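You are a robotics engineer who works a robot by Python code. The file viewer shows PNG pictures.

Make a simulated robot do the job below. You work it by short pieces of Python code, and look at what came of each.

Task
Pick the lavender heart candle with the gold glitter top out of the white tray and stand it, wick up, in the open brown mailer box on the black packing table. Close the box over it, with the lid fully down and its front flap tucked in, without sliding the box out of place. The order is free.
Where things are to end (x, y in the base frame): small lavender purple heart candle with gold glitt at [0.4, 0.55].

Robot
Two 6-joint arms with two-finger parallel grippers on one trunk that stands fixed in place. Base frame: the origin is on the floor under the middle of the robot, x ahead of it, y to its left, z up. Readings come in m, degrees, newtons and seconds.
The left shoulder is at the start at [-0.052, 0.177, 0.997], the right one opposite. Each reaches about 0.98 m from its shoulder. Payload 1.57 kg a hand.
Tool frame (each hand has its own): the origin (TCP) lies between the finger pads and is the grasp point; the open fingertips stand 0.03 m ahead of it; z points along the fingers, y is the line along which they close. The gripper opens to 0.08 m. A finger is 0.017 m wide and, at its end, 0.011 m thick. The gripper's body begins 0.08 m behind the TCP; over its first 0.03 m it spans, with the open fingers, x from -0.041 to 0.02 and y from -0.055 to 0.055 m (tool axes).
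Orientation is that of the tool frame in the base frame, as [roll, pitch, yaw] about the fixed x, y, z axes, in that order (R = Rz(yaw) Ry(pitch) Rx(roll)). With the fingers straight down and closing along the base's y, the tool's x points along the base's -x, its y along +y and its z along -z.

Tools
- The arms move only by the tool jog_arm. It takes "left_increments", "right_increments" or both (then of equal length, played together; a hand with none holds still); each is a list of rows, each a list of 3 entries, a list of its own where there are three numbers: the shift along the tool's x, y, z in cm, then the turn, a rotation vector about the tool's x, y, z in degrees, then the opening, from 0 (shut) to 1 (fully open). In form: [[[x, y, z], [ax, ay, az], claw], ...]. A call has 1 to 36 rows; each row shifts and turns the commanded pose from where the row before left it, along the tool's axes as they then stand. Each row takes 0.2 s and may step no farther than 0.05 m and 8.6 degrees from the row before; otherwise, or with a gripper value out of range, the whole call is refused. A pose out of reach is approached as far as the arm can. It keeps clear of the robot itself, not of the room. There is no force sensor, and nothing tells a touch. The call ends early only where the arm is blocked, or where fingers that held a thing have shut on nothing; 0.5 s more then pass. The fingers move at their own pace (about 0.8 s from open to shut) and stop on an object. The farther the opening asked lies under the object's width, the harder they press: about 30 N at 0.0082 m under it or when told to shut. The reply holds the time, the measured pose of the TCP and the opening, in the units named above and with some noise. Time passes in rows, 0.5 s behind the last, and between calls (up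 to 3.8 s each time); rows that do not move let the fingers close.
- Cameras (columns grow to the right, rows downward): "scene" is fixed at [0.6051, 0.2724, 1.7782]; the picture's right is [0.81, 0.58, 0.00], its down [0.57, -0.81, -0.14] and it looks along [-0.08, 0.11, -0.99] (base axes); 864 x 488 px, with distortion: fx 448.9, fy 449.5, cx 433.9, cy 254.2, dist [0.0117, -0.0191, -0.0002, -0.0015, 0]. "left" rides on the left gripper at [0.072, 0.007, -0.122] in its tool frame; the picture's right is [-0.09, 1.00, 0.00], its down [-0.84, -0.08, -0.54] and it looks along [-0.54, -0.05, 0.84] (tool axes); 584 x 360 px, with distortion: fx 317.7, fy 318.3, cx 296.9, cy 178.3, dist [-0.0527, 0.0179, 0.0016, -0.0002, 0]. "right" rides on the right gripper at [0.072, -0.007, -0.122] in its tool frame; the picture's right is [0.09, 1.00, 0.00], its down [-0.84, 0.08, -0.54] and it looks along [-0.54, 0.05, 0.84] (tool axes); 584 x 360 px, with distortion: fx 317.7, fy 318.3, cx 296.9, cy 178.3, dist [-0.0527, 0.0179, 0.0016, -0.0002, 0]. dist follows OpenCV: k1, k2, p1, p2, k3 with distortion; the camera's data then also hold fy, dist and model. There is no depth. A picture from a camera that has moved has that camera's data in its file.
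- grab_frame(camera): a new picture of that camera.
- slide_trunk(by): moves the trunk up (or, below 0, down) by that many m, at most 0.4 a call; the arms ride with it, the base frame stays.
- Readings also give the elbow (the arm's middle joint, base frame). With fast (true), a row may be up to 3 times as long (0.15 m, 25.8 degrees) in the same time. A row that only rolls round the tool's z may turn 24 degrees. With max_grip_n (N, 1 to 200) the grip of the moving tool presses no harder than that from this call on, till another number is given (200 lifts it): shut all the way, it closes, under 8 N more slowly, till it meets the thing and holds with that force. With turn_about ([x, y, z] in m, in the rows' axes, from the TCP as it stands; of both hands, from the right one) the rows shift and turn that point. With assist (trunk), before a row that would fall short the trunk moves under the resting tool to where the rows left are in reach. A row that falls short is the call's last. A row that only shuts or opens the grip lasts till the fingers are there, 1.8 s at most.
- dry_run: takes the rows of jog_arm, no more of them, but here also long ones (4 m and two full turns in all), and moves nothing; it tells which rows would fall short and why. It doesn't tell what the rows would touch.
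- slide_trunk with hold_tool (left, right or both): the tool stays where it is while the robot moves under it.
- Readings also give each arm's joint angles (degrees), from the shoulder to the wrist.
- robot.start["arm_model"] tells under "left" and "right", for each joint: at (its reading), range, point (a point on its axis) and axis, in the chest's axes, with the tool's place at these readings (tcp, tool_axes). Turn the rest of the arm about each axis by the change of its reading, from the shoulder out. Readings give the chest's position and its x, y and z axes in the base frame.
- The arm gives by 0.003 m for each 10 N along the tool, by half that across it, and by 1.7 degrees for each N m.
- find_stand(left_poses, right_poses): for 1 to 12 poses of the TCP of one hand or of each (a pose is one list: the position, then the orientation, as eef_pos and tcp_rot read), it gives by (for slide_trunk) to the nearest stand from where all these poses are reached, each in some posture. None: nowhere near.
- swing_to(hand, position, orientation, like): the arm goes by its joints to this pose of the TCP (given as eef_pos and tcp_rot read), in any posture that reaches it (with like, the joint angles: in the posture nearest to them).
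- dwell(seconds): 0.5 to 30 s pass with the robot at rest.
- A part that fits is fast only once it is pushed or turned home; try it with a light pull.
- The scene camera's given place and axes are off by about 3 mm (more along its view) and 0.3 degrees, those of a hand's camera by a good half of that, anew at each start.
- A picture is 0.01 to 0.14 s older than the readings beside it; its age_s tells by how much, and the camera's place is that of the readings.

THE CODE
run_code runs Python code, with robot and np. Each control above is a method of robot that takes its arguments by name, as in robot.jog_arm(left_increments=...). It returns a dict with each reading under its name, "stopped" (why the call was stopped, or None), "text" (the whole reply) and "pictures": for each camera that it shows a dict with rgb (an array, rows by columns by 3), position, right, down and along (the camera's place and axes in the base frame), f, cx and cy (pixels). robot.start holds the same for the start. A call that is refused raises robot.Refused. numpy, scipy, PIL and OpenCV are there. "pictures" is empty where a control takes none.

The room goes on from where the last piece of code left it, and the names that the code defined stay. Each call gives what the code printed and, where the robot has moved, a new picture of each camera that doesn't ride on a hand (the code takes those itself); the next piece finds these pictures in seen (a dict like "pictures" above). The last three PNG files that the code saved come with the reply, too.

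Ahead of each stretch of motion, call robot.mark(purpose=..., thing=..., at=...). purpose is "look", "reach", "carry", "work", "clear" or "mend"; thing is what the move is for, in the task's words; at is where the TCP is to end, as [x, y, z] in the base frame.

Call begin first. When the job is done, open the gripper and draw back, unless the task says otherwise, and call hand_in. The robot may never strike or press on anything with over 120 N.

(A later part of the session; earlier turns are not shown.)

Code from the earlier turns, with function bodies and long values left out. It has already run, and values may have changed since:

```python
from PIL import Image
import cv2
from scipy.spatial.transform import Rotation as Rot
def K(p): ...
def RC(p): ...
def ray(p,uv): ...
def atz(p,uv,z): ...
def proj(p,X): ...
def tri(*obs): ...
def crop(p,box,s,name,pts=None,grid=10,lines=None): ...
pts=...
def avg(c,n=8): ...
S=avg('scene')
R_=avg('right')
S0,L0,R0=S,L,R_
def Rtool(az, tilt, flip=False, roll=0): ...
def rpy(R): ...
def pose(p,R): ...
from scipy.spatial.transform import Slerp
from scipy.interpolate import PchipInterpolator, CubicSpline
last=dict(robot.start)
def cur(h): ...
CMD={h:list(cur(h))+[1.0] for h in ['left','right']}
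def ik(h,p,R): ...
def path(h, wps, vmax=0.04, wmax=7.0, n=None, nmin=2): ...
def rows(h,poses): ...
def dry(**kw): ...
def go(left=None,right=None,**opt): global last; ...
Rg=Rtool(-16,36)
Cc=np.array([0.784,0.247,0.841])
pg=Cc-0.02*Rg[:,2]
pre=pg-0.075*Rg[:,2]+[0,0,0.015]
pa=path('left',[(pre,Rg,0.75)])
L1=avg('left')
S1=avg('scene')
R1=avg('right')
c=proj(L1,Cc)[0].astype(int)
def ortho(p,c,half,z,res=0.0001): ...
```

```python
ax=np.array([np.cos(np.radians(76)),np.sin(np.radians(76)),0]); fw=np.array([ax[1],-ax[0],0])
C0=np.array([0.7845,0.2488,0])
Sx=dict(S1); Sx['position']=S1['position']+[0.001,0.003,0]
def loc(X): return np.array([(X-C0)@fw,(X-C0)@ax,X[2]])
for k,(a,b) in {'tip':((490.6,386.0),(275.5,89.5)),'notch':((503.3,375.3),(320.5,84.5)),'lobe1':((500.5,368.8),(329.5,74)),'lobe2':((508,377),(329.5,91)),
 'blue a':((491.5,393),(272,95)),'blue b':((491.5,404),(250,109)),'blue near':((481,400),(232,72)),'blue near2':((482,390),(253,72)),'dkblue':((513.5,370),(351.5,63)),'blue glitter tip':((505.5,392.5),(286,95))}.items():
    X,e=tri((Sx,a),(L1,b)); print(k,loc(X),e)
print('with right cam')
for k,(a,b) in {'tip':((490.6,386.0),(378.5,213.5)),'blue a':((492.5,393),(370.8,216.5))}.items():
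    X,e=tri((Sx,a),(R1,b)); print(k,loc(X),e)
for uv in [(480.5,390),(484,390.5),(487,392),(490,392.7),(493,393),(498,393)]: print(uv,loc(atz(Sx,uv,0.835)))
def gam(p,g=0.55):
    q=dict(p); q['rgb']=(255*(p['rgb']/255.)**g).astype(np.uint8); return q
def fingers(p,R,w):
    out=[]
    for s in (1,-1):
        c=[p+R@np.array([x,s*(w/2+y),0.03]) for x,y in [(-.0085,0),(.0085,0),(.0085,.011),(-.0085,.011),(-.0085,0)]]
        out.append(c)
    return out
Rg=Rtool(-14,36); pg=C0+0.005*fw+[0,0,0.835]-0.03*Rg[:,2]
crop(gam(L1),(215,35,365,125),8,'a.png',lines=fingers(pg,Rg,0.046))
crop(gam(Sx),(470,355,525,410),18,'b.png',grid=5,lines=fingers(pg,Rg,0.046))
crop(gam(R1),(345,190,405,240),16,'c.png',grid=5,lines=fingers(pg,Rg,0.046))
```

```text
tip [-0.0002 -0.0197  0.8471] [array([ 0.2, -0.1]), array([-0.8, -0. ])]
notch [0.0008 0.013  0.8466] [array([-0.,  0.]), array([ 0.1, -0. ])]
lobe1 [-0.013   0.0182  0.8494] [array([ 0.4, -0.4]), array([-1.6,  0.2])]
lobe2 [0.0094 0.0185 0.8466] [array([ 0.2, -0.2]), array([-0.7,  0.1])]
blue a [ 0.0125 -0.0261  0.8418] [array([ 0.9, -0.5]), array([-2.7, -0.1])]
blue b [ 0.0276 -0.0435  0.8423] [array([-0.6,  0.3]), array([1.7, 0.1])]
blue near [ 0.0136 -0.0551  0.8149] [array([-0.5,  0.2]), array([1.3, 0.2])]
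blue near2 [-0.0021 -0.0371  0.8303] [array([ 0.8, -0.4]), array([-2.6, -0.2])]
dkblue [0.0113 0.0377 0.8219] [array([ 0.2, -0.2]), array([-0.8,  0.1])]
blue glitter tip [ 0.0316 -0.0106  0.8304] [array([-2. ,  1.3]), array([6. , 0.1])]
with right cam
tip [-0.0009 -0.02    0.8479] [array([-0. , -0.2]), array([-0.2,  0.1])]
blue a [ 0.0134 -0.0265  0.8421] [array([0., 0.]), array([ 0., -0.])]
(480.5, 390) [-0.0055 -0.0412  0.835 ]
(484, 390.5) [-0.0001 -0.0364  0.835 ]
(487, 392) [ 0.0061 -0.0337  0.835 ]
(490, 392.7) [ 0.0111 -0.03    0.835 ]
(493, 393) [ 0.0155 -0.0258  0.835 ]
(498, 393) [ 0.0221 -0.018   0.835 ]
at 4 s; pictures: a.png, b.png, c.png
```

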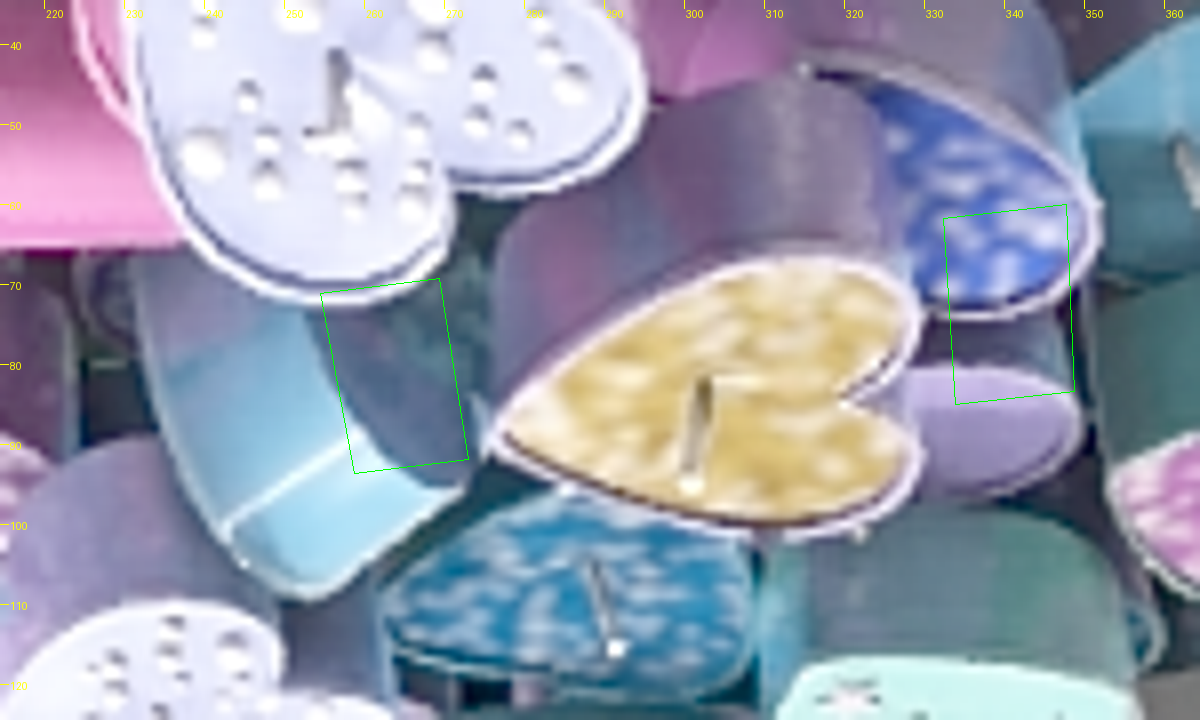

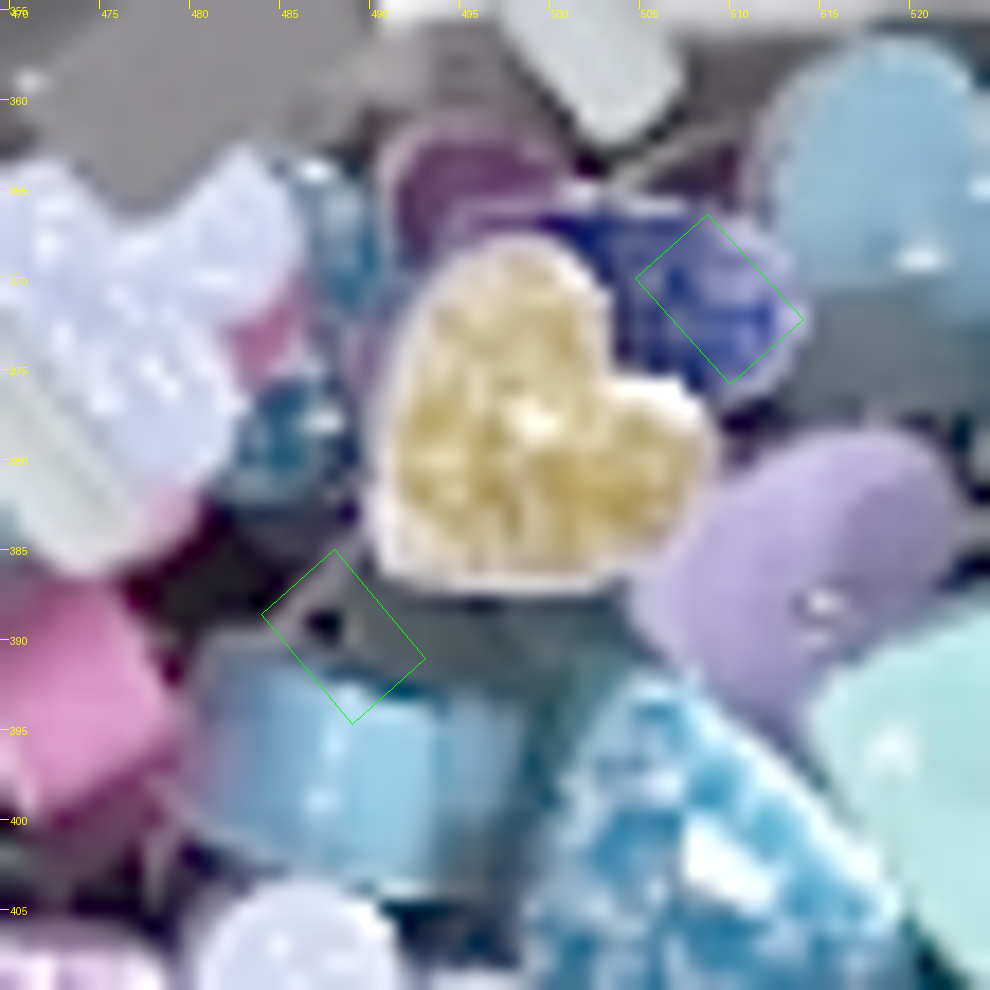

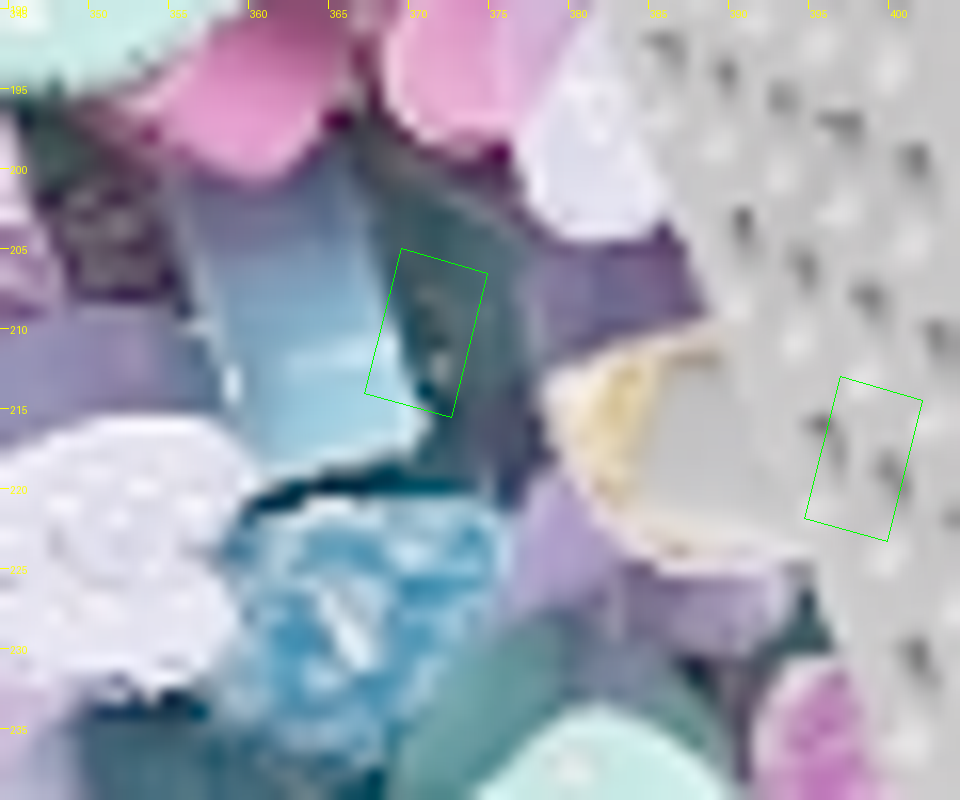

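```python
p,R=cur('left')
crop(gam(L1),(190,100,410,180),6,'a.png',lines=fingers(p,R,0.059))
```

```text
at 4 s; pictures: a.png
```

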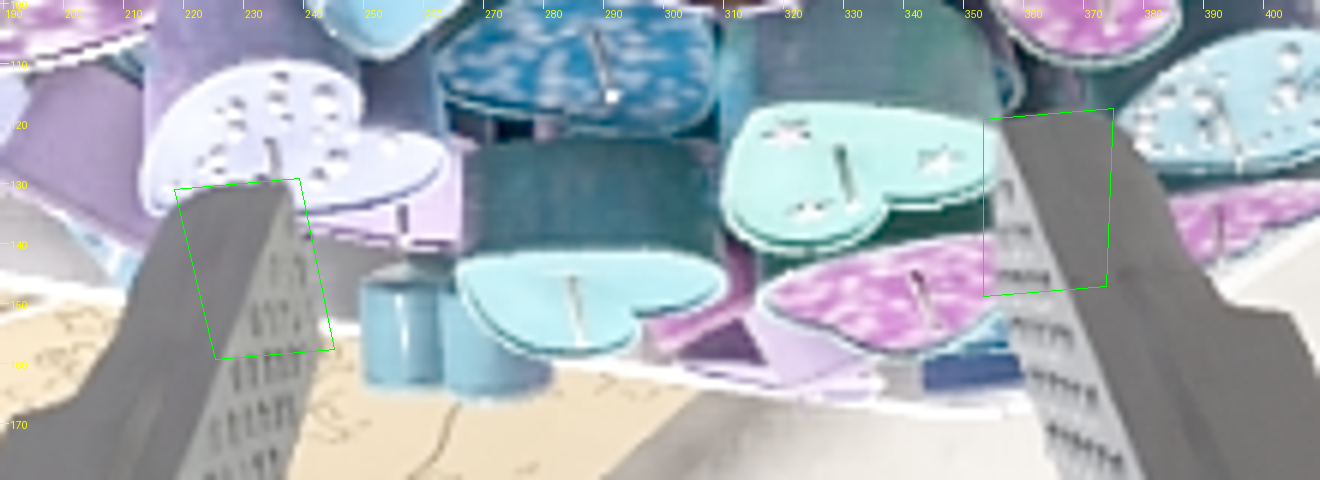

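```python
CMD['left'][0]=np.array([0.7312,0.2602,0.9328]); CMD['left'][1]=cur('left')[1]
Rg=Rtool(-17.5,36); pg=C0+0.0035*fw+[0,0,0.8368]-0.03*Rg[:,2]
p1=pg-0.022*Rg[:,2]
pa=path('left',[(p1,Rg,0.57)],vmax=0.025)
dry(left=pa+[(pg,Rg,0.57)])
robot.mark(purpose='reach',thing='lavender heart candle with the gold glitter top',at=[float(x) for x in pg])
go(left=pa)
L2=avg('left',4);R2=avg('right',4)
crop(gam(L2),(190,50,410,190),5,'a.png',lines=fingers(pg,Rg,0.0465),pts=[C0+[0,0,0.847]-0.0193*ax,C0+[0,0,0.847]+0.013*ax+0.0008*fw])
```

```text
every row is in reach
stopped: None t 5.1 chest [-0.0817, 0.0001, 1.0017]
left [0.7578 0.2565 0.8786] [-180.0, 36.0, 162.8] w 0.0472 err mm [-0.9 -0.6 -0.3] deg [-0.   0.   0.3] q [10.0, 52.2, 0.0, 100.3, 21.8, 51.2, -35.9]
at 5 s; pictures: scene, a.png
```

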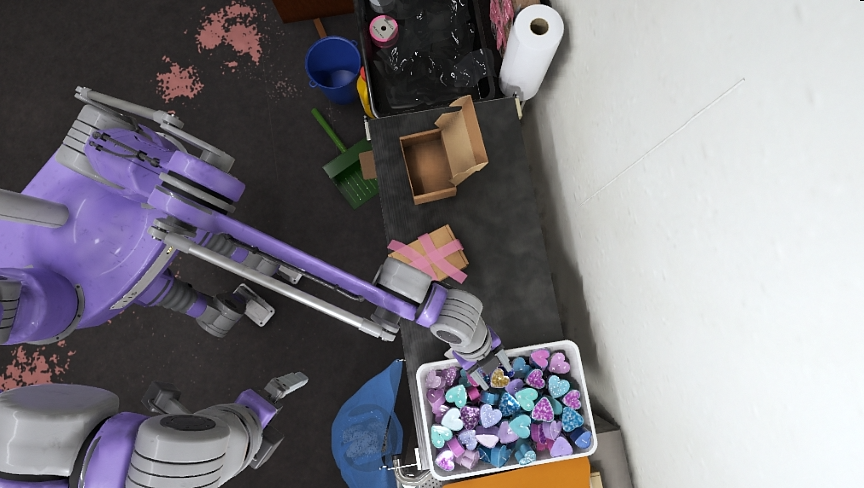

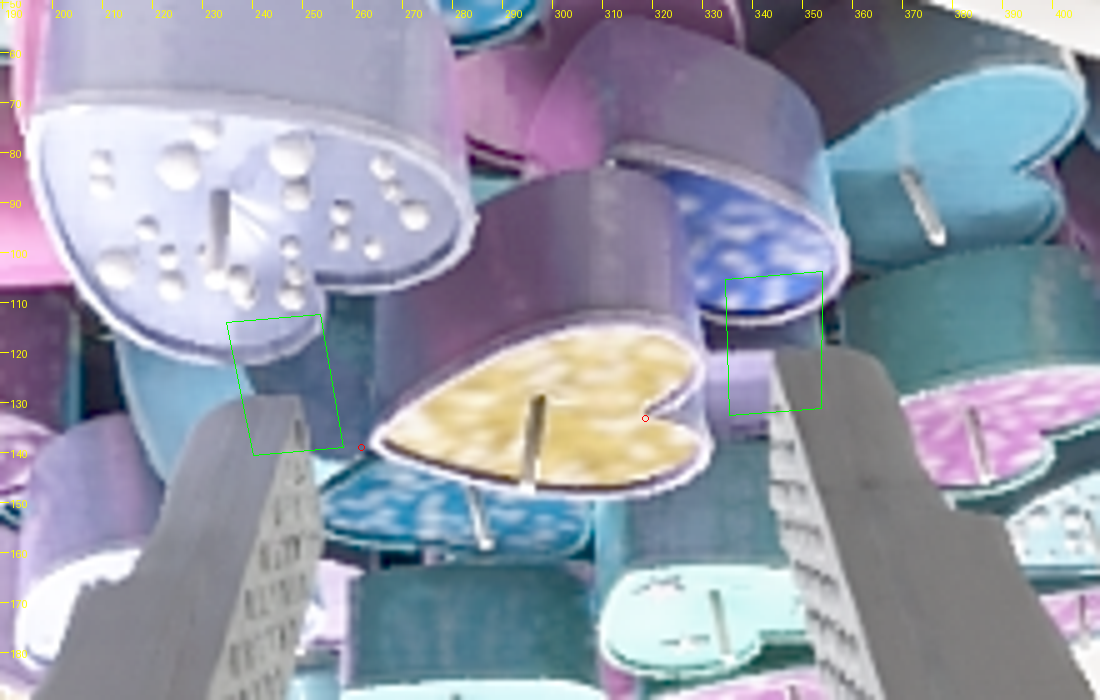

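```python
CMD['left'][0]=cur('left')[0]
go(left=path('left',[(pg,Rg,0.57)],n=3)+[(pg,Rg,0.0)],max_grip_n=10)
L3=avg('left',4);R3=avg('right',4)
crop(gam(L3),(190,70,410,210),5,'a.png')
crop(gam(R3),(335,170,425,250),10,'b.png')
```

```text
stopped: None t 7.1 chest [-0.0819, 0.0001, 1.0017]
left [0.7711 0.255  0.8637] [-179.9, 36.0, 162.8] w 0.0376 err mm [0.  1.7 2.6] deg [-0.08  0.02  0.24] q [9.7, 55.9, 0.0, 99.5, 21.5, 51.0, -35.4]
at 7 s; pictures: scene, a.png, b.png
```

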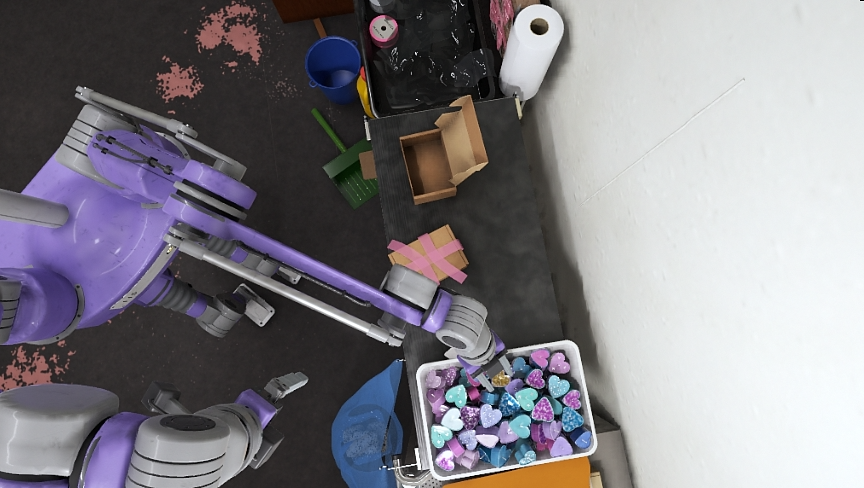

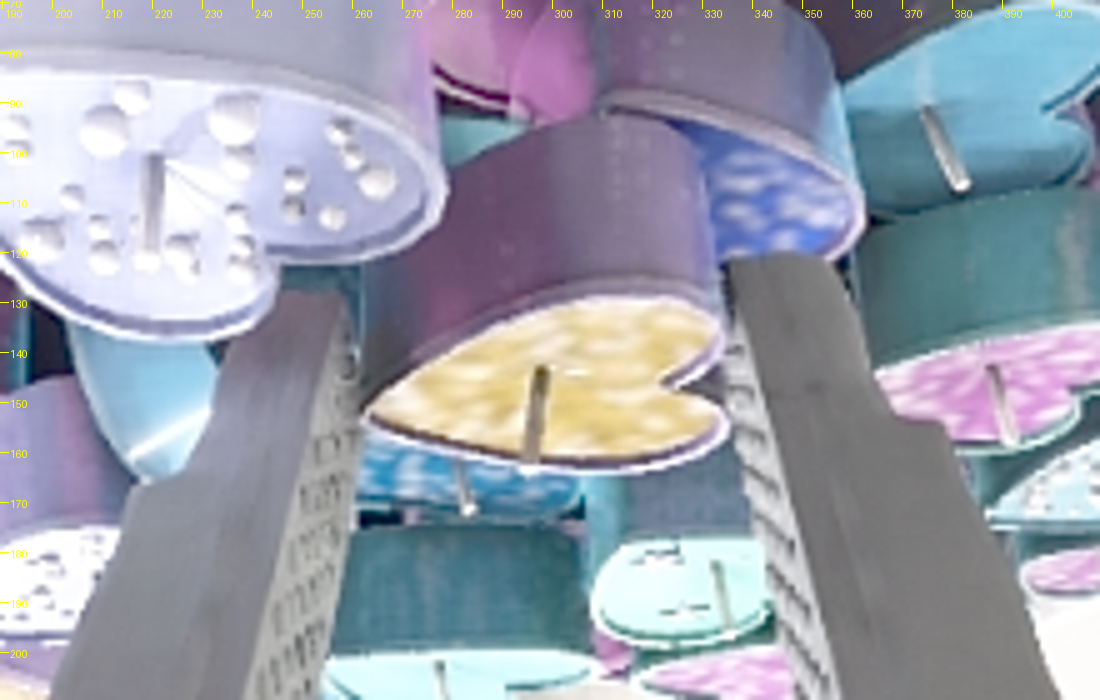

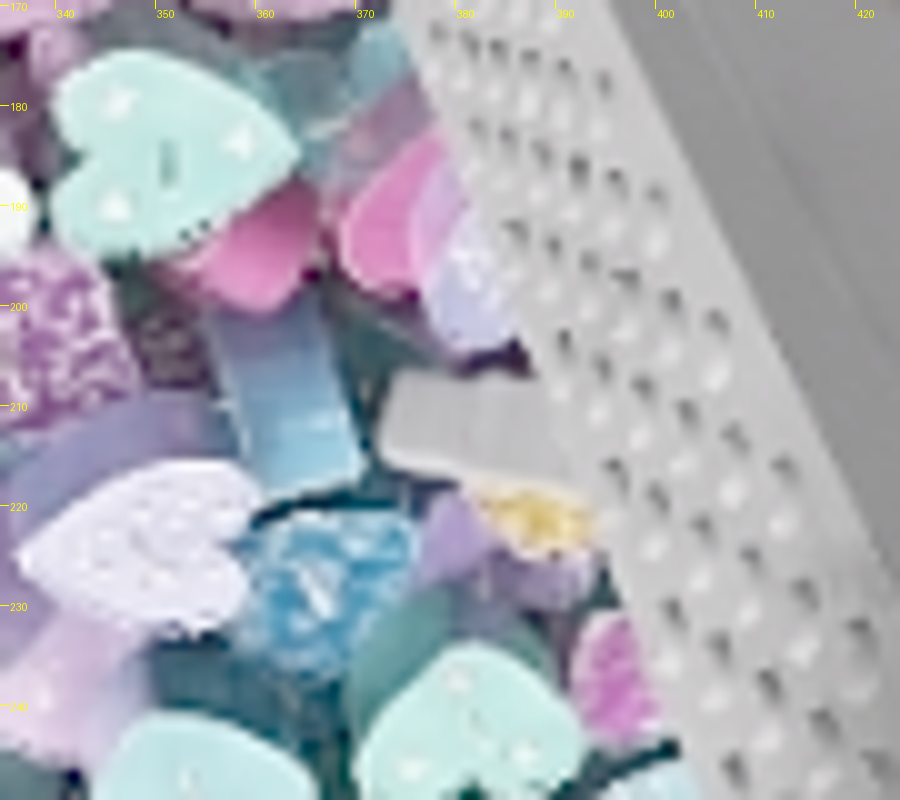

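```python
pG,RG=cur('left')
Cloc=RG.T@(C0+[0,0,0.847]-pG); print(Cloc)
U=np.array([0.757,-0.653,0]);U/=np.linalg.norm(U);V=np.array([-U[1],U[0],0]);Z=np.array([0,0,1.])
Rp=Rtool(49,36); pp=np.array([0.398,0.545,0.785])-Rp@Cloc
robot.mark(purpose='carry',thing='lavender heart candle with the gold glitter top',at=[float(x) for x in pp])
go(left=path('left',[(pg+[0,0.0005,0.025],Rg,0),(pg+[-0.01,0.008,0.06],Rg,0)],n=4))
L4=avg('left',4)
crop(gam(L4),(190,70,410,210),5,'a.png')
```

```text
[-0.002  -0.0019  0.0221]
stopped: None t 8.3 chest [-0.0819, 0.0001, 1.0017]
left [0.7605 0.2622 0.9227] [-179.9, 36.0, 162.8] w 0.0376 err mm [-0.6  0.9  1.6] deg [-0.08  0.02  0.24] q [10.5, 50.3, 0.0, 93.8, 22.1, 51.4, -36.4]
at 8 s; pictures: scene, a.png
```

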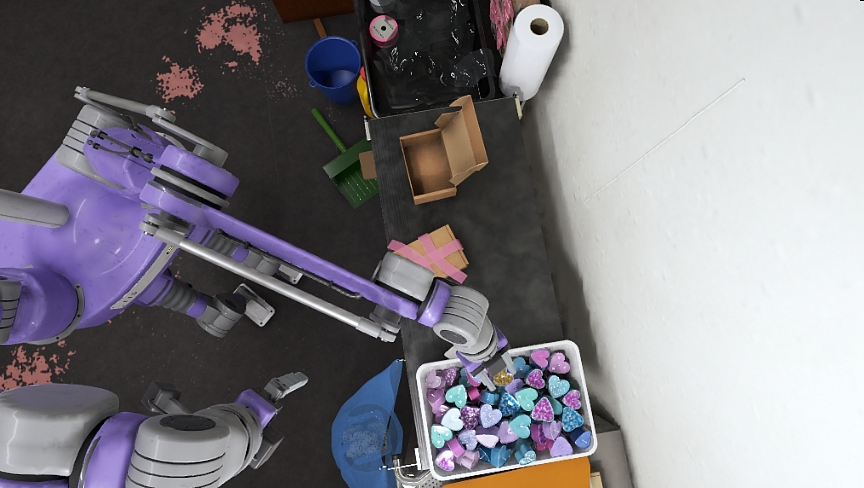

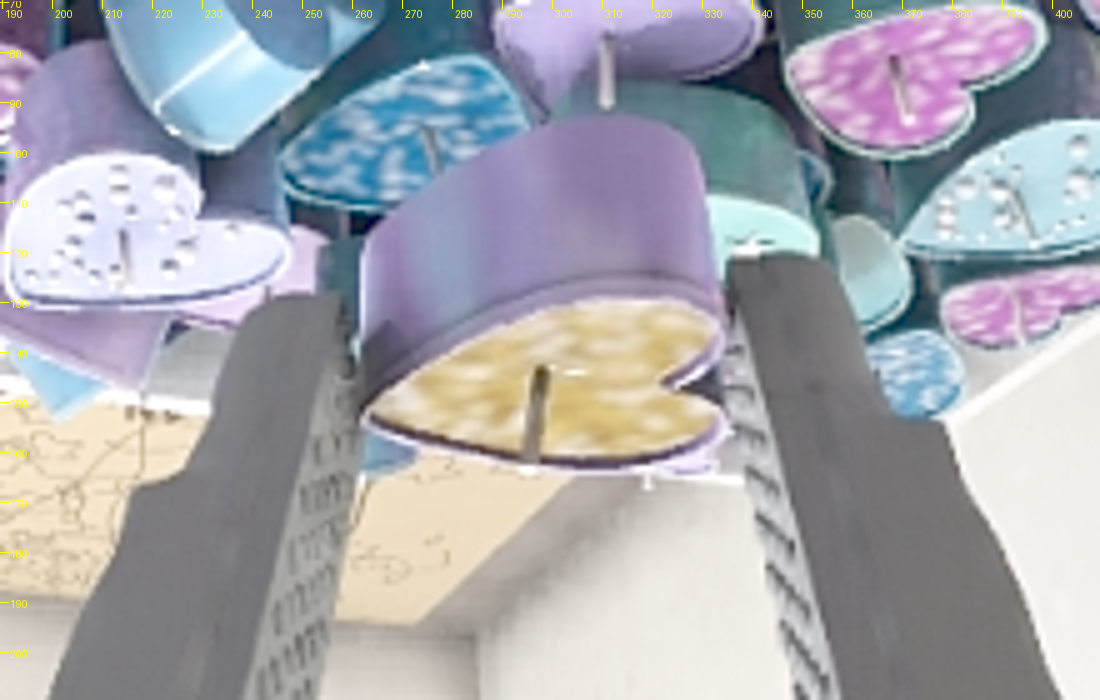

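```python
CMD['left'][0],CMD['left'][1]=cur('left')
p2=pp-0.03*V+0.10*Z
pa=path('left',[(np.array([0.52,0.385,0.93]),Rtool(22,36),0),(p2,Rp,0)])
print(len(pa));dry(left=pa+[(pp,Rp,0)])
go(left=pa)
L5=avg('left');S5=avg('scene')
crop(L5,(0,0,584,360),2,'a.png',grid=20)
```

```text
14
every row is in reach
stopped: None t 11.5 chest [-0.0819, 0.0, 1.0017]
left [0.3689 0.5158 0.8991] [-179.3, 36.2, -130.9] w 0.0376 err mm [ 1.5  3.3 -2.6] deg [-0.22 -0.56 -0.31] q [37.2, 11.0, 0.0, 131.9, -3.6, 48.2, 15.0]
at 11 s; pictures: scene, a.png
```

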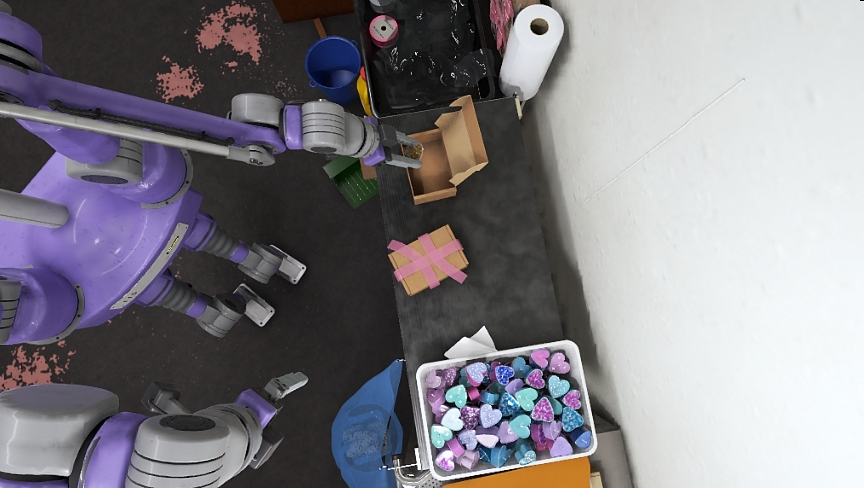

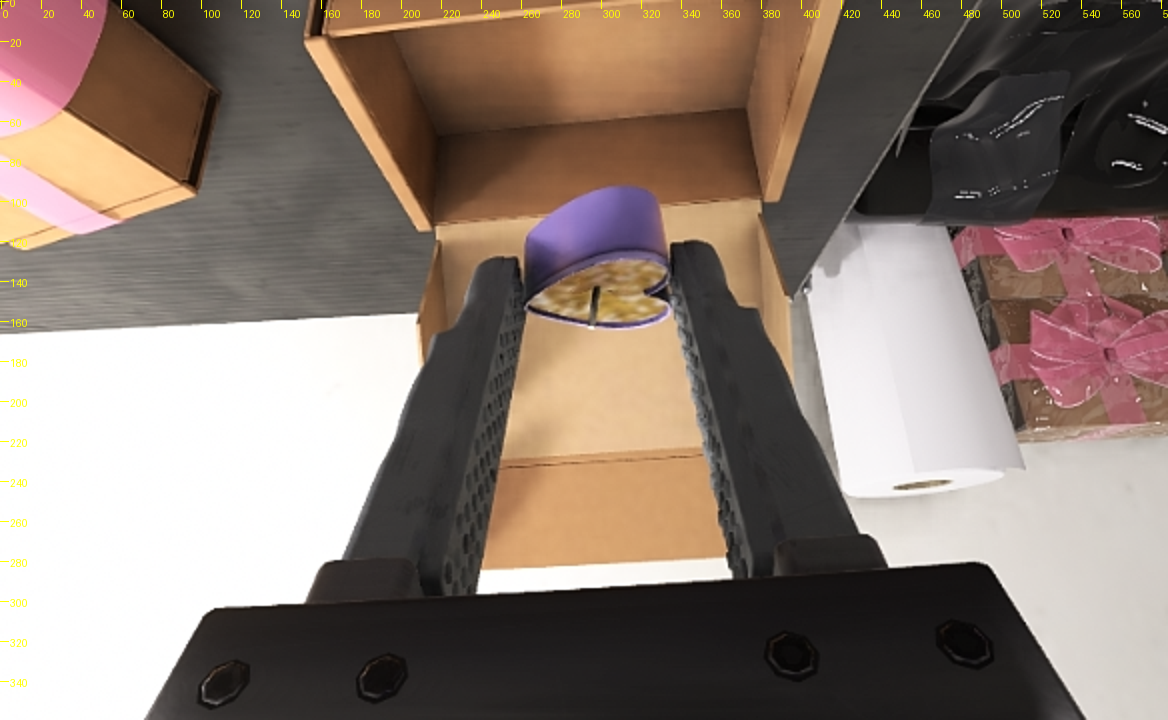

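```python
CAM={'left':(np.array([0.0725,0.007,-0.122]),None)}
for nm,p_ in [('L0',L0),('L1',L1),('L2',L2),('L3',L3),('L4',L4),('L5',L5)]: print(nm,p_['position'])
obs=[(L0,[0.2608,0.3723,1.1079],[-180,-0.1,-179.9]),(L1,[0.7312,0.2598,0.9328],[180,35.9,163.9]),(L2,[0.7578,0.2565,0.8786],[-180,36,162.8]),(L3,[0.7711,0.255,0.8637],[-179.9,36,162.8]),(L4,[0.7605,0.2622,0.9227],[-179.9,36,162.8]),(L5,[0.3689,0.5158,0.8991],[-179.3,36.2,-130.9])]
for p_,t,e in obs:
    R=Rot.from_euler('xyz',e,degrees=True).as_matrix()
    print(R.T@(p_['position']-t),Rot.from_matrix(R.T@RC(p_)).as_rotvec(degrees=True))
print(robot.grab_frame(camera='left').keys())
crop(L5,(140,0,260,130),8,'a.png');crop(L5,(320,0,440,130),8,'b.png');crop(L0,(410,55,500,125),12,'c.png',grid=5)
```

```text
L0 [0.1876 0.3788 1.2299]
L1 [0.6072 0.3024 0.9885]
L2 [0.6364 0.3031 0.9341]
L3 [0.6506 0.2994 0.9193]
L4 [0.6389 0.3072 0.979 ]
L5 [0.2785 0.4237 0.9553]
[ 0.0734  0.0066 -0.1219] [-24.8728 -27.2922  92.3703]
[ 0.0734  0.0065 -0.1219] [-24.8743 -27.2905  92.4098]
[ 0.0723  0.0086 -0.1212] [-24.8547 -27.3344  92.4572]
[ 0.0711  0.0066 -0.1204] [-24.7873 -27.2218  92.4806]
[ 0.0717  0.0068 -0.1217] [-24.7937 -27.3034  92.4986]
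[ 0.0707  0.0065 -0.1215] [-24.7753 -27.1834  92.4324]
dict_keys(['stopped', 'text', 'taken', 'pictures'])
at 11 s; pictures: a.png, b.png, c.png
```

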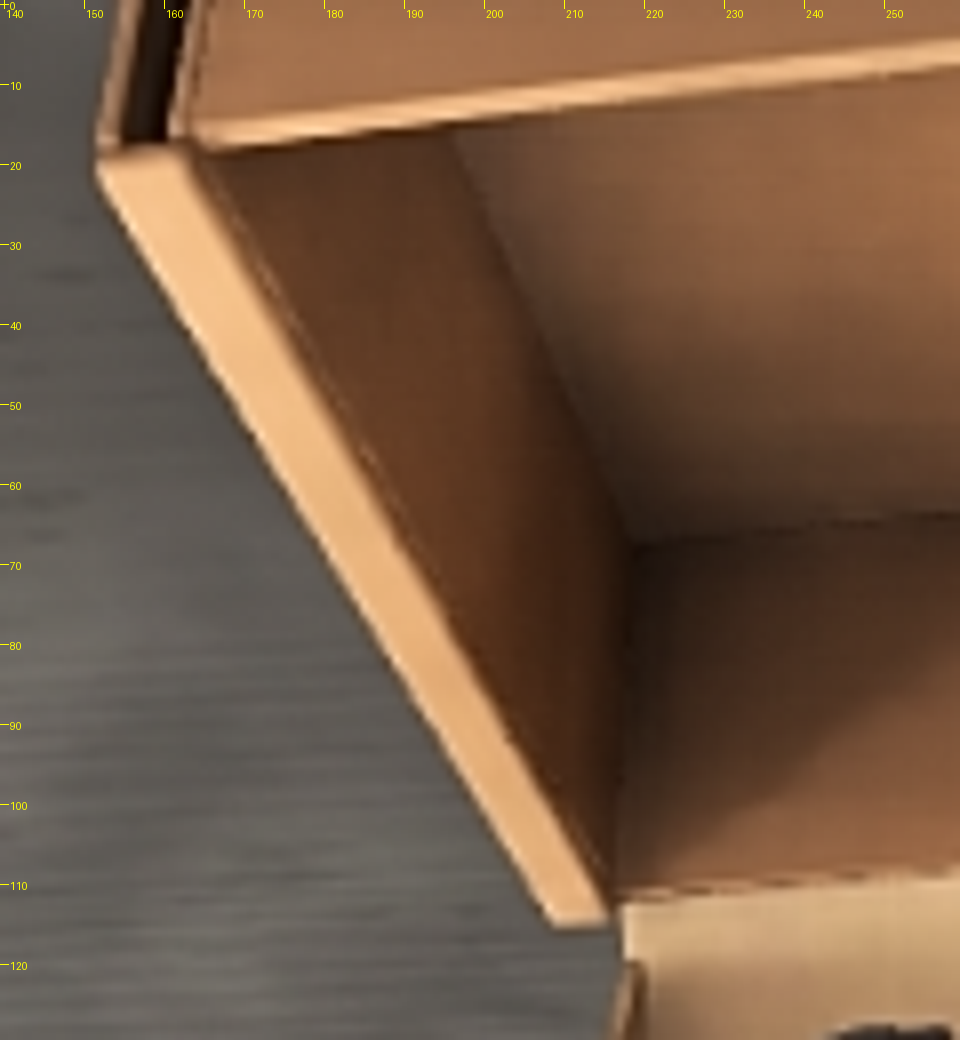

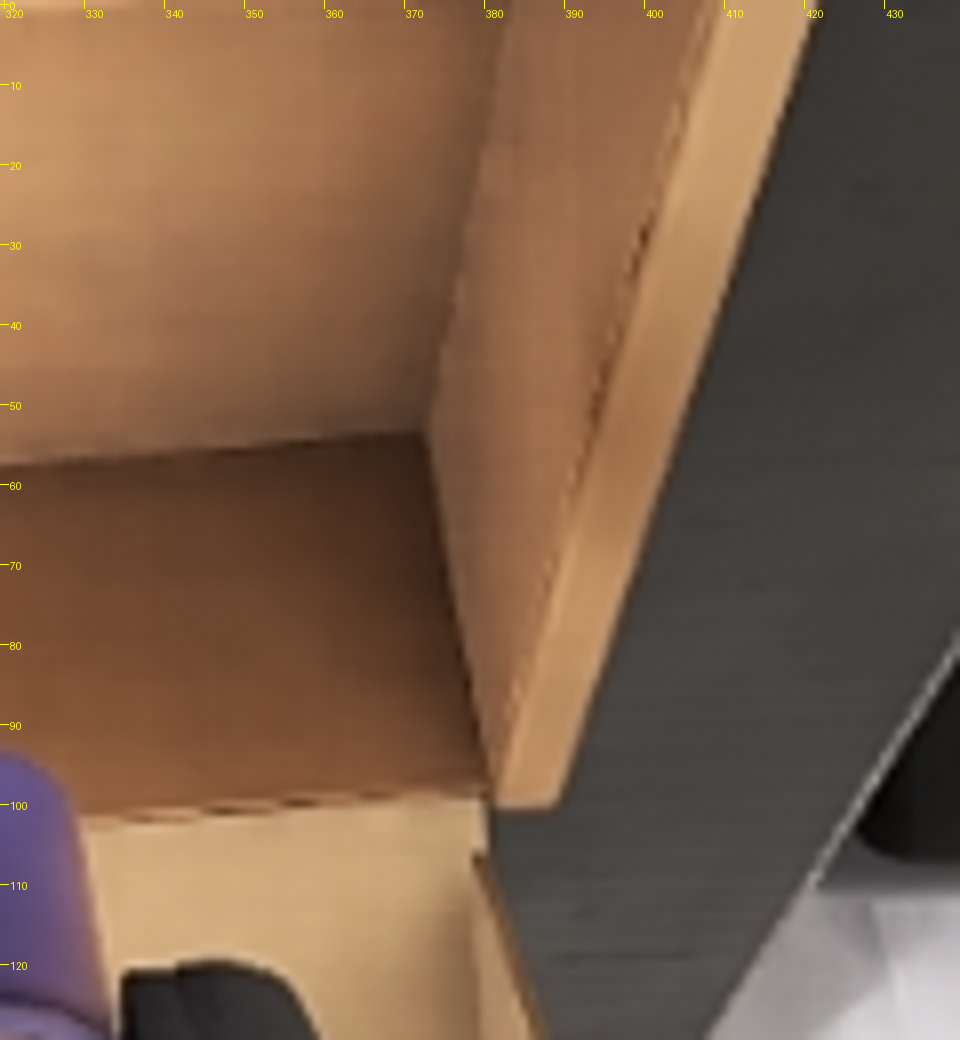

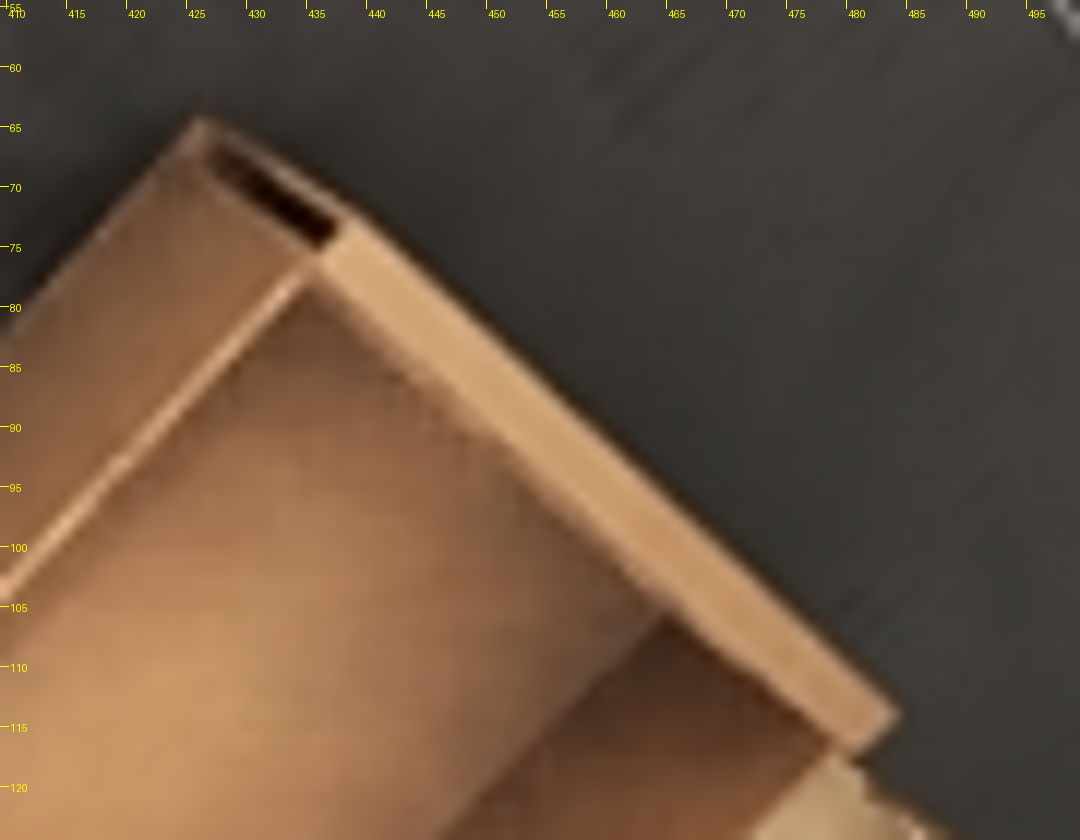

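```python
Rct={'left':Rot.from_matrix([Rot.from_euler('xyz',e,degrees=True).as_matrix().T@RC(p_) for p_,t,e in obs]).mean().as_matrix(),
     'right':Rot.from_euler('xyz',[180,0,180],degrees=True).as_matrix().T@RC(R0)}
tct={'left':np.array([0.072,0.007,-0.1217]),'right':np.array([0.072,-0.007,-0.1217])}
def tcp(h,p=None):
    p=p or robot.grab_frame(camera=h)['pictures'][h]
    R=Rot.from_matrix(RC(p)@Rct[h].T).as_matrix(); return p['position']-R@tct[h],R
for i in range(3): print(tcp('left')[0])
for p_,c in [(L0,None),(L1,pre),(L2,p1),(L3,pg),(L4,pg+[-0.01,0.008,0.06]),(L5,p2)]:
    t,R=tcp('left',p_); print(t,rpy(R),c)
print(tcp('right'))
A={}
for k,o in {'back far outer':[(L0,(484.6,113.8)),(L5,(389.3,100.2))],
 'back far inner':[(L0,(480.5,117.6)),(L5,(381.3,100.8))],
 'front near outer':[(L0,(363.8,152.7)),(L5,(151.3,19.5))],
 'front near outer+S':[(S0,(413.5,198.5)),(L5,(151.3,19.5))],
 'back near outer+S':[(S0,(456,188.3)),(L5,(208.3,115.6))],
 'floor back far':[(L0,(465.3,105.3)),(L5,(373,53))]}.items():
    A[k],e=tri(*o); print(k,A[k],e)
for z in [0.812,0.814,0.816]:
    a,b,c=[atz(L5,uv,z) for uv in [(151.3,19.5),(208.3,115.6),(389.3,100.2)]]
    print(z,a,b,c,np.linalg.norm(a-b),np.linalg.norm(c-b),np.degrees(np.arctan2((b-a)[1],(b-a)[0])),np.degrees(np.arctan2((c-b)[1],(c-b)[0]))-90)
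```

```text
[0.3699 0.5163 0.8995]
[0.3699 0.5163 0.8995]
[0.3699 0.5163 0.8995]
[0.2595 0.372  1.1081] [-179.9949   -0.0529 -179.835 ] None
[0.7299 0.2597 0.9322] [-179.9873   35.9449  163.9351] [0.7303 0.2624 0.9329]
[0.7583 0.258  0.8781] [179.9946  36.0557 162.7629] [0.7587 0.2571 0.8789]
[0.7724 0.2542 0.863 ] [-179.9363   35.9428  162.7672] [0.7711 0.2533 0.8611]
[0.7607 0.2618 0.9229] [-179.9251   35.995   162.719 ] [0.7611 0.2613 0.9211]
[0.3699 0.5163 0.8995] [-179.2989   36.1143 -130.8659] [0.3674 0.5125 0.9017]
(array([0.5059, 0.0582, 1.1694]), array([[-1.    ,  0.    ,  0.    ],
       [ 0.    ,  1.    ,  0.0001],
       [-0.    ,  0.0001, -1.    ]]))
back far outer [0.3725 0.6275 0.8116] [array([-0.1,  0.3]), array([ 0.4, -0.3])]
back far inner [0.3772 0.6224 0.8123] [array([-0.,  0.]), array([ 0., -0.])]
front near outer [0.4211 0.4595 0.8092] [array([ 0.7, -0.1]), array([-2., -1.])]
front near outer+S [0.4184 0.4582 0.8117] [array([ 0.4, -0.6]), array([-3., -2.])]
back near outer+S [0.4817 0.5304 0.8128] [array([ 0.1, -0.3]), array([-0.7, -0.3])]
floor back far [0.3767 0.622  0.7645] [array([-0. ,  0.2]), array([ 0.2, -0.2])]
0.812 [0.4184 0.4599 0.812 ] [0.4829 0.5317 0.812 ] [0.3727 0.627  0.812 ] 0.09657996330704192 0.1456589221423094 48.08413636766666 49.17427406124645
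0.814 [0.4164 0.4594 0.814 ] [0.48   0.5302 0.814 ] [0.3714 0.6241 0.814 ] 0.0952320224374392 0.14362599929314965 48.08413636766663 49.17427406124645
0.816 [0.4145 0.4588 0.816 ] [0.4772 0.5287 0.816 ] [0.37   0.6213 0.816 ] 0.09388408156783642 0.14159307644398966 48.084136367666666 49.17427406124648
at 11 s; pictures: none, as the robot has not moved
```

```python
t3=atz(L3,(313,125),0.847); o,d=ray(L3,(312,92.3))
s=np.linalg.norm((t3-o)[:2])/np.linalg.norm(d[:2]); b3=o+s*d; print(t3,b3)
hc=0.847-b3[2]
CMD['left'][0]=np.array([0.3691,0.5156,0.8996]); CMD['left'][1]=tcp('left',L5)[1]
pp=np.array([0.398,0.546,0.785])-Rp@Cloc; pp[2]=0.8631-b3[2]+0.7645
print(hc,pp)
assert 0.016<hc<0.025
go(left=path('left',[(pp+0.035*Z-0.004*V,Rp,0),(pp+0.002*Z,Rp,0)],vmax=0.022)+[(pp,Rp,0)])
L6=avg('left');print(tcp('left',L6)[0])
crop(L6,(0,0,584,360),2,'a.png',grid=20)
crop(gam(L6),(190,70,410,210),5,'b.png')
```

```text
[0.768  0.2647 0.847 ] [0.7682 0.2655 0.8296]
0.0173700161178153 [0.3869 0.5362 0.798 ]
stopped: None t 13.6 chest [-0.0818, 0.0001, 1.0017]
left [0.3851 0.5371 0.7987] [179.7, 35.9, -130.9] w 0.0376 err mm [-1.8  0.9  0.7] deg [0.08 0.25 0.28] q [36.6, 29.9, 0.0, 148.0, -5.0, 48.8, 16.4]
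[0.3845 0.5373 0.7995]
at 14 s; pictures: scene, a.png, b.png
```

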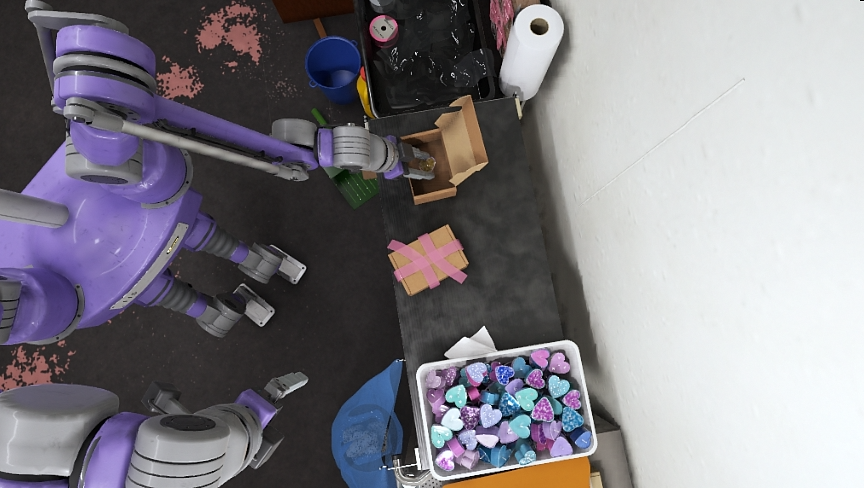

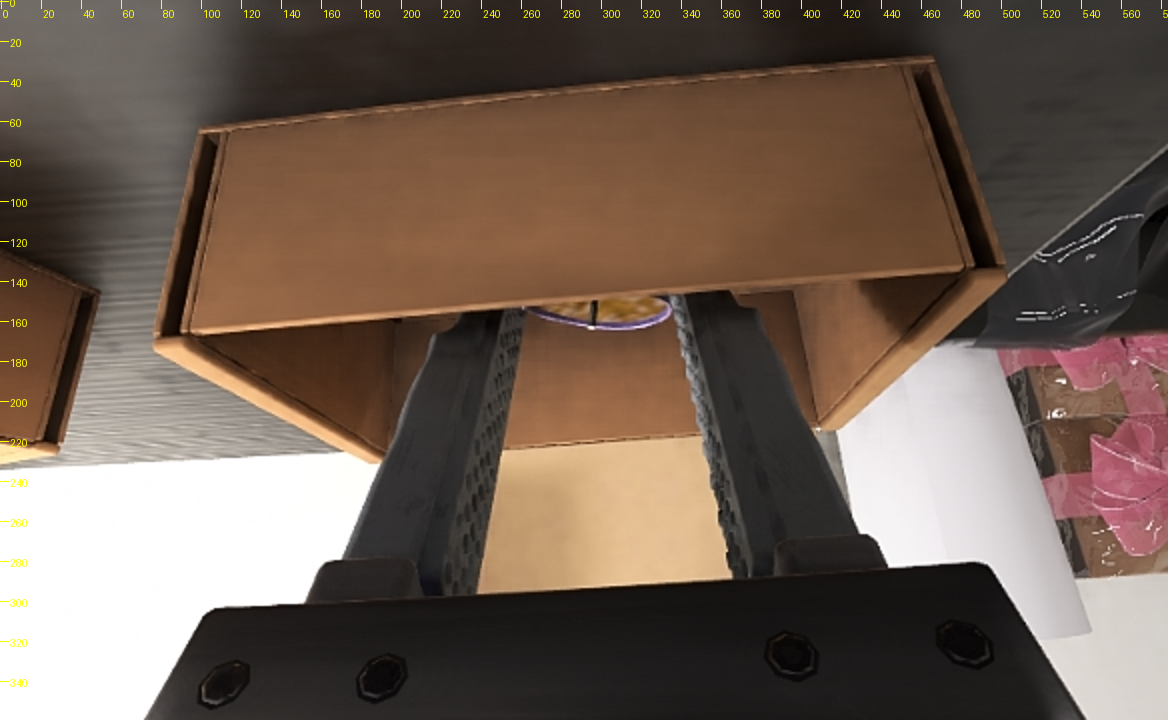

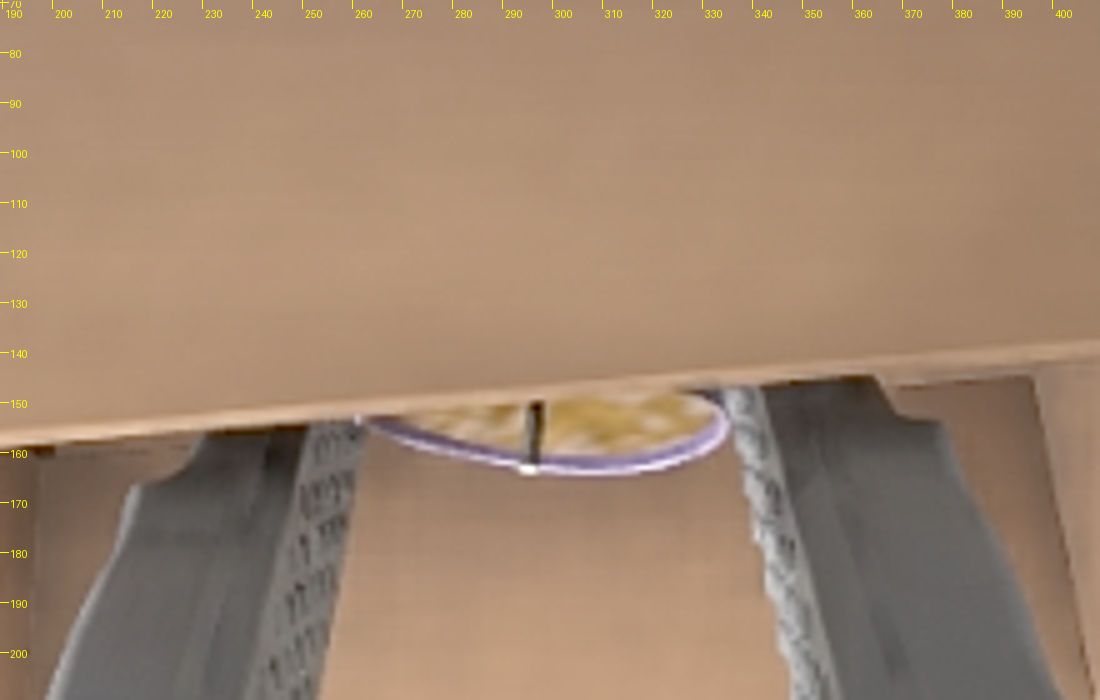

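```python
from scipy.optimize import least_squares
# corners: (su, back, top)
O=[(L6,[((1,0,1),(76,175)),((1,0,0),(99,63.5)),((-1,0,1),(503.5,139.5)),((-1,0,0),(466,27.5)),((-1,1,1),(417.5,214.5))]),
   (L5,[((1,0,1),(151.3,21)),((1,1,1),(208.3,115.6)),((-1,1,1),(389.3,100.2))]),
   (L0,[((1,0,1),(363.8,152.7)),((1,0,0),(358.5,138.5)),((-1,0,0),(426.2,63.8)),((-1,0,1),(439,72.5)),((-1,1,1),(484.6,113.8))]),
   (S0,[((1,0,1),(413.5,198.5)),((1,0,0),(414.5,204.7)),((-1,0,1),(398.7,136.7)),((1,1,0),(455.5,195))])]
def res(x):
    x0,y0,z0,a,Lb,Db,Hb=x[:7]; v=np.array([np.cos(a),np.sin(a),0]);u=np.array([v[1],-v[0],0]); r=[]
    for i,(p_,ob) in enumerate(O):
        d=x[7+3*i:10+3*i]
        for (su,b,t),uv in ob: r+=list((proj(p_,np.array([x0,y0,z0])+su*Lb/2*u+b*Db*v+t*Hb*Z-d)[0]-uv)/0.7)
        r+=list(d/(0.005 if p_ is S0 else 0.001))
    return r
f=least_squares(res,[0.364,0.506,0.762,0.86,0.145,0.096,0.05]+[0]*12,x_scale=0.01)
print(f.x[:7],np.degrees(f.x[3]),f.x[7:].reshape(-1,3),np.round(f.fun,1))
B0=np.array([f.x[0],f.x[1],0]); V=np.array([np.cos(f.x[3]),np.sin(f.x[3]),0]);U=np.array([V[1],-V[0],0])
def B(u,v,z): return B0+u*U+v*V+z*Z
def toB(X): return np.array([(X-B0)@U,(X-B0)@V,X[2]])
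def onplane(p,uv,n,X0):
    o,d=ray(p,uv); return o+d*((X0-o)@n)/(d@n)
for uv in [(197,160.5),(396,144.5)]: print(toB(onplane(L6,uv,V,B(0,f.x[5]-0.0015,0))))
for uv in [(218,67.5),(373,53)]: print(toB(onplane(L5,uv,V,B(0,f.x[5]-0.0015,0))))
Soff=f.x[16:19]
```

```text
[0.365  0.5085 0.761  0.8525 0.1469 0.0971 0.0492] 48.847370010802805 [[ 0.0007 -0.0013 -0.0003]
 [-0.0007 -0.0003  0.    ]
 [-0.      0.0014  0.0003]
 [ 0.0013  0.0038 -0.0009]] [-1.6 -0.7  1.2 -0.   0.1 -0.1 -1.4  0.8  2.4  0.2  0.7 -1.3 -0.3 -0.7
 -0.6  1.2 -0.1 -0.   0.8 -0.7 -0.3  0.   0.4 -0.4  0.3 -0.5  0.3 -0.1
  0.5  0.2 -0.2  0.7 -0.   1.4  0.3  0.2  0.4  0.1 -0.6  0.3  0.3 -0.4
 -0.2  0.3  0.8 -0.2]
[0.0657 0.0956 0.7625]
[-0.0683  0.0956  0.7628]
[0.0681 0.0956 0.7631]
[-0.0664  0.0956  0.7625]
at 14 s; pictures: none, as the robot has not moved
```

```python
Sc=dict(S0);Sc['position']=S0['position']+Soff
L0c=dict(L0);L0c['position']=L0['position']+f.x[13:16]
for k,(a,b) in pts.items(): X,e=tri((Sc,a),(L0c,b)); print(k,toB(X),e)
for k,(a,b) in {'roll top':((539,26),(461,243)),'bin bag':((470,62),(500,60)),'bow':((503,12),(552,175))}.items(): X,e=tri((Sc,a),(L5,b)); print(k,toB(X),e)
for uv in [(250,232.5),(350,226)]: print('crease',toB(onplane(L5,uv,V*np.sin(np.radians(116))+Z*np.cos(np.radians(116)),B(0,0.096,0.809))))
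for uv,u in [((470.3,94.3),-0.0705),((488.3,162),0.0705),((448.3,105.5),-0.0705),((461.5,105.7),-0.0705),((461.3,109.5),-0.067),((433.5,123),-0.066),((442,113.3),-0.066),((448,180.3),0.066)]: print(uv,toB(onplane(Sc,uv,U,B(u,0,0))))
p,R=tcp('left',L5)
for uv in [(335,121),(350,121),(356,124),(362,138),(368,153),(377,154),(385,178),(397,205),(423,267),(440,267)]: print(uv,R.T@(onplane(L5,uv,R[:,0],p+0.0085*R[:,0])-p)-[0,0.0193,0])
crop(gam(Sc),(330,0,590,150),4,'a.png',grid=20)
crop(gam(L5),(380,0,584,260),4,'b.png',grid=20)
crop(gam(L0),(440,0,584,170),6,'c.png',grid=20)
```

```text
front top far [-0.0727 -0.0009  0.8112] [array([-0.2,  0.4]), array([ 0.8, -0.1])]
front top near [ 0.0733 -0.0003  0.8112] [array([-0.1,  0.1]), array([0.2, 0. ])]
front bot near [ 0.0743 -0.0003  0.7613] [array([ 0.1, -0.1]), array([-0.2, -0. ])]
back top far [-0.0734  0.0954  0.8117] [array([ 0. , -0.2]), array([-0.3,  0. ])]
lid edge far [-0.0659  0.1379  0.8994] [array([ 0.2, -1. ]), array([-2. ,  0.3])]
flap tip far [-0.0712  0.1545  0.9408] [array([-0. ,  0.2]), array([ 0.3, -0. ])]
ear tip far [-0.0708  0.1106  0.916 ] [array([ 0. , -0.1]), array([-0.2,  0. ])]
table corner [-0.1307  0.2948  0.7604] [array([-0.1,  0.8]), array([ 1.3, -0.2])]
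roll top [-0.2114  0.3458  0.891 ] [array([0.1, 0.2]), array([0.4, 0.1])]
bin bag [-0.2806  0.233   0.6699] [array([1.7, 3.4]), array([7.9, 0.5])]
bow [-0.3253  0.3019  0.8111] [array([-2.6, -3.5]), array([-8.7, -0.8])]
crease [0.048  0.1404 0.9001]
crease [-0.0356  0.1403  0.8998]
(470.3, 94.3) [-0.0705  0.1542  0.943 ]
(488.3, 162) [0.0705 0.1553 0.939 ]
(448.3, 105.5) [-0.0705  0.1105  0.9162]
(461.5, 105.7) [-0.0705  0.1389  0.9019]
(461.3, 109.5) [-0.067   0.1382  0.8922]
(433.5, 123) [-0.066   0.0785  0.8594]
(442, 113.3) [-0.066   0.0966  0.897 ]
(448, 180.3) [0.066  0.0783 0.8642]
(335, 121) [0.0085 0.0009 0.0271]
(350, 121) [0.0085 0.0082 0.0255]
(356, 124) [0.0085 0.0105 0.0213]
(362, 138) [0.0085 0.0107 0.0057]
(368, 153) [ 0.0085  0.0107 -0.0082]
(377, 154) [ 0.0085  0.0141 -0.0096]
(385, 178) [ 0.0085  0.0132 -0.0273]
(397, 205) [ 0.0085  0.0133 -0.0429]
(423, 267) [ 0.0085  0.0132 -0.068 ]
(440, 267) [ 0.0085  0.0173 -0.0684]
at 14 s; pictures: a.png, b.png, c.png
```

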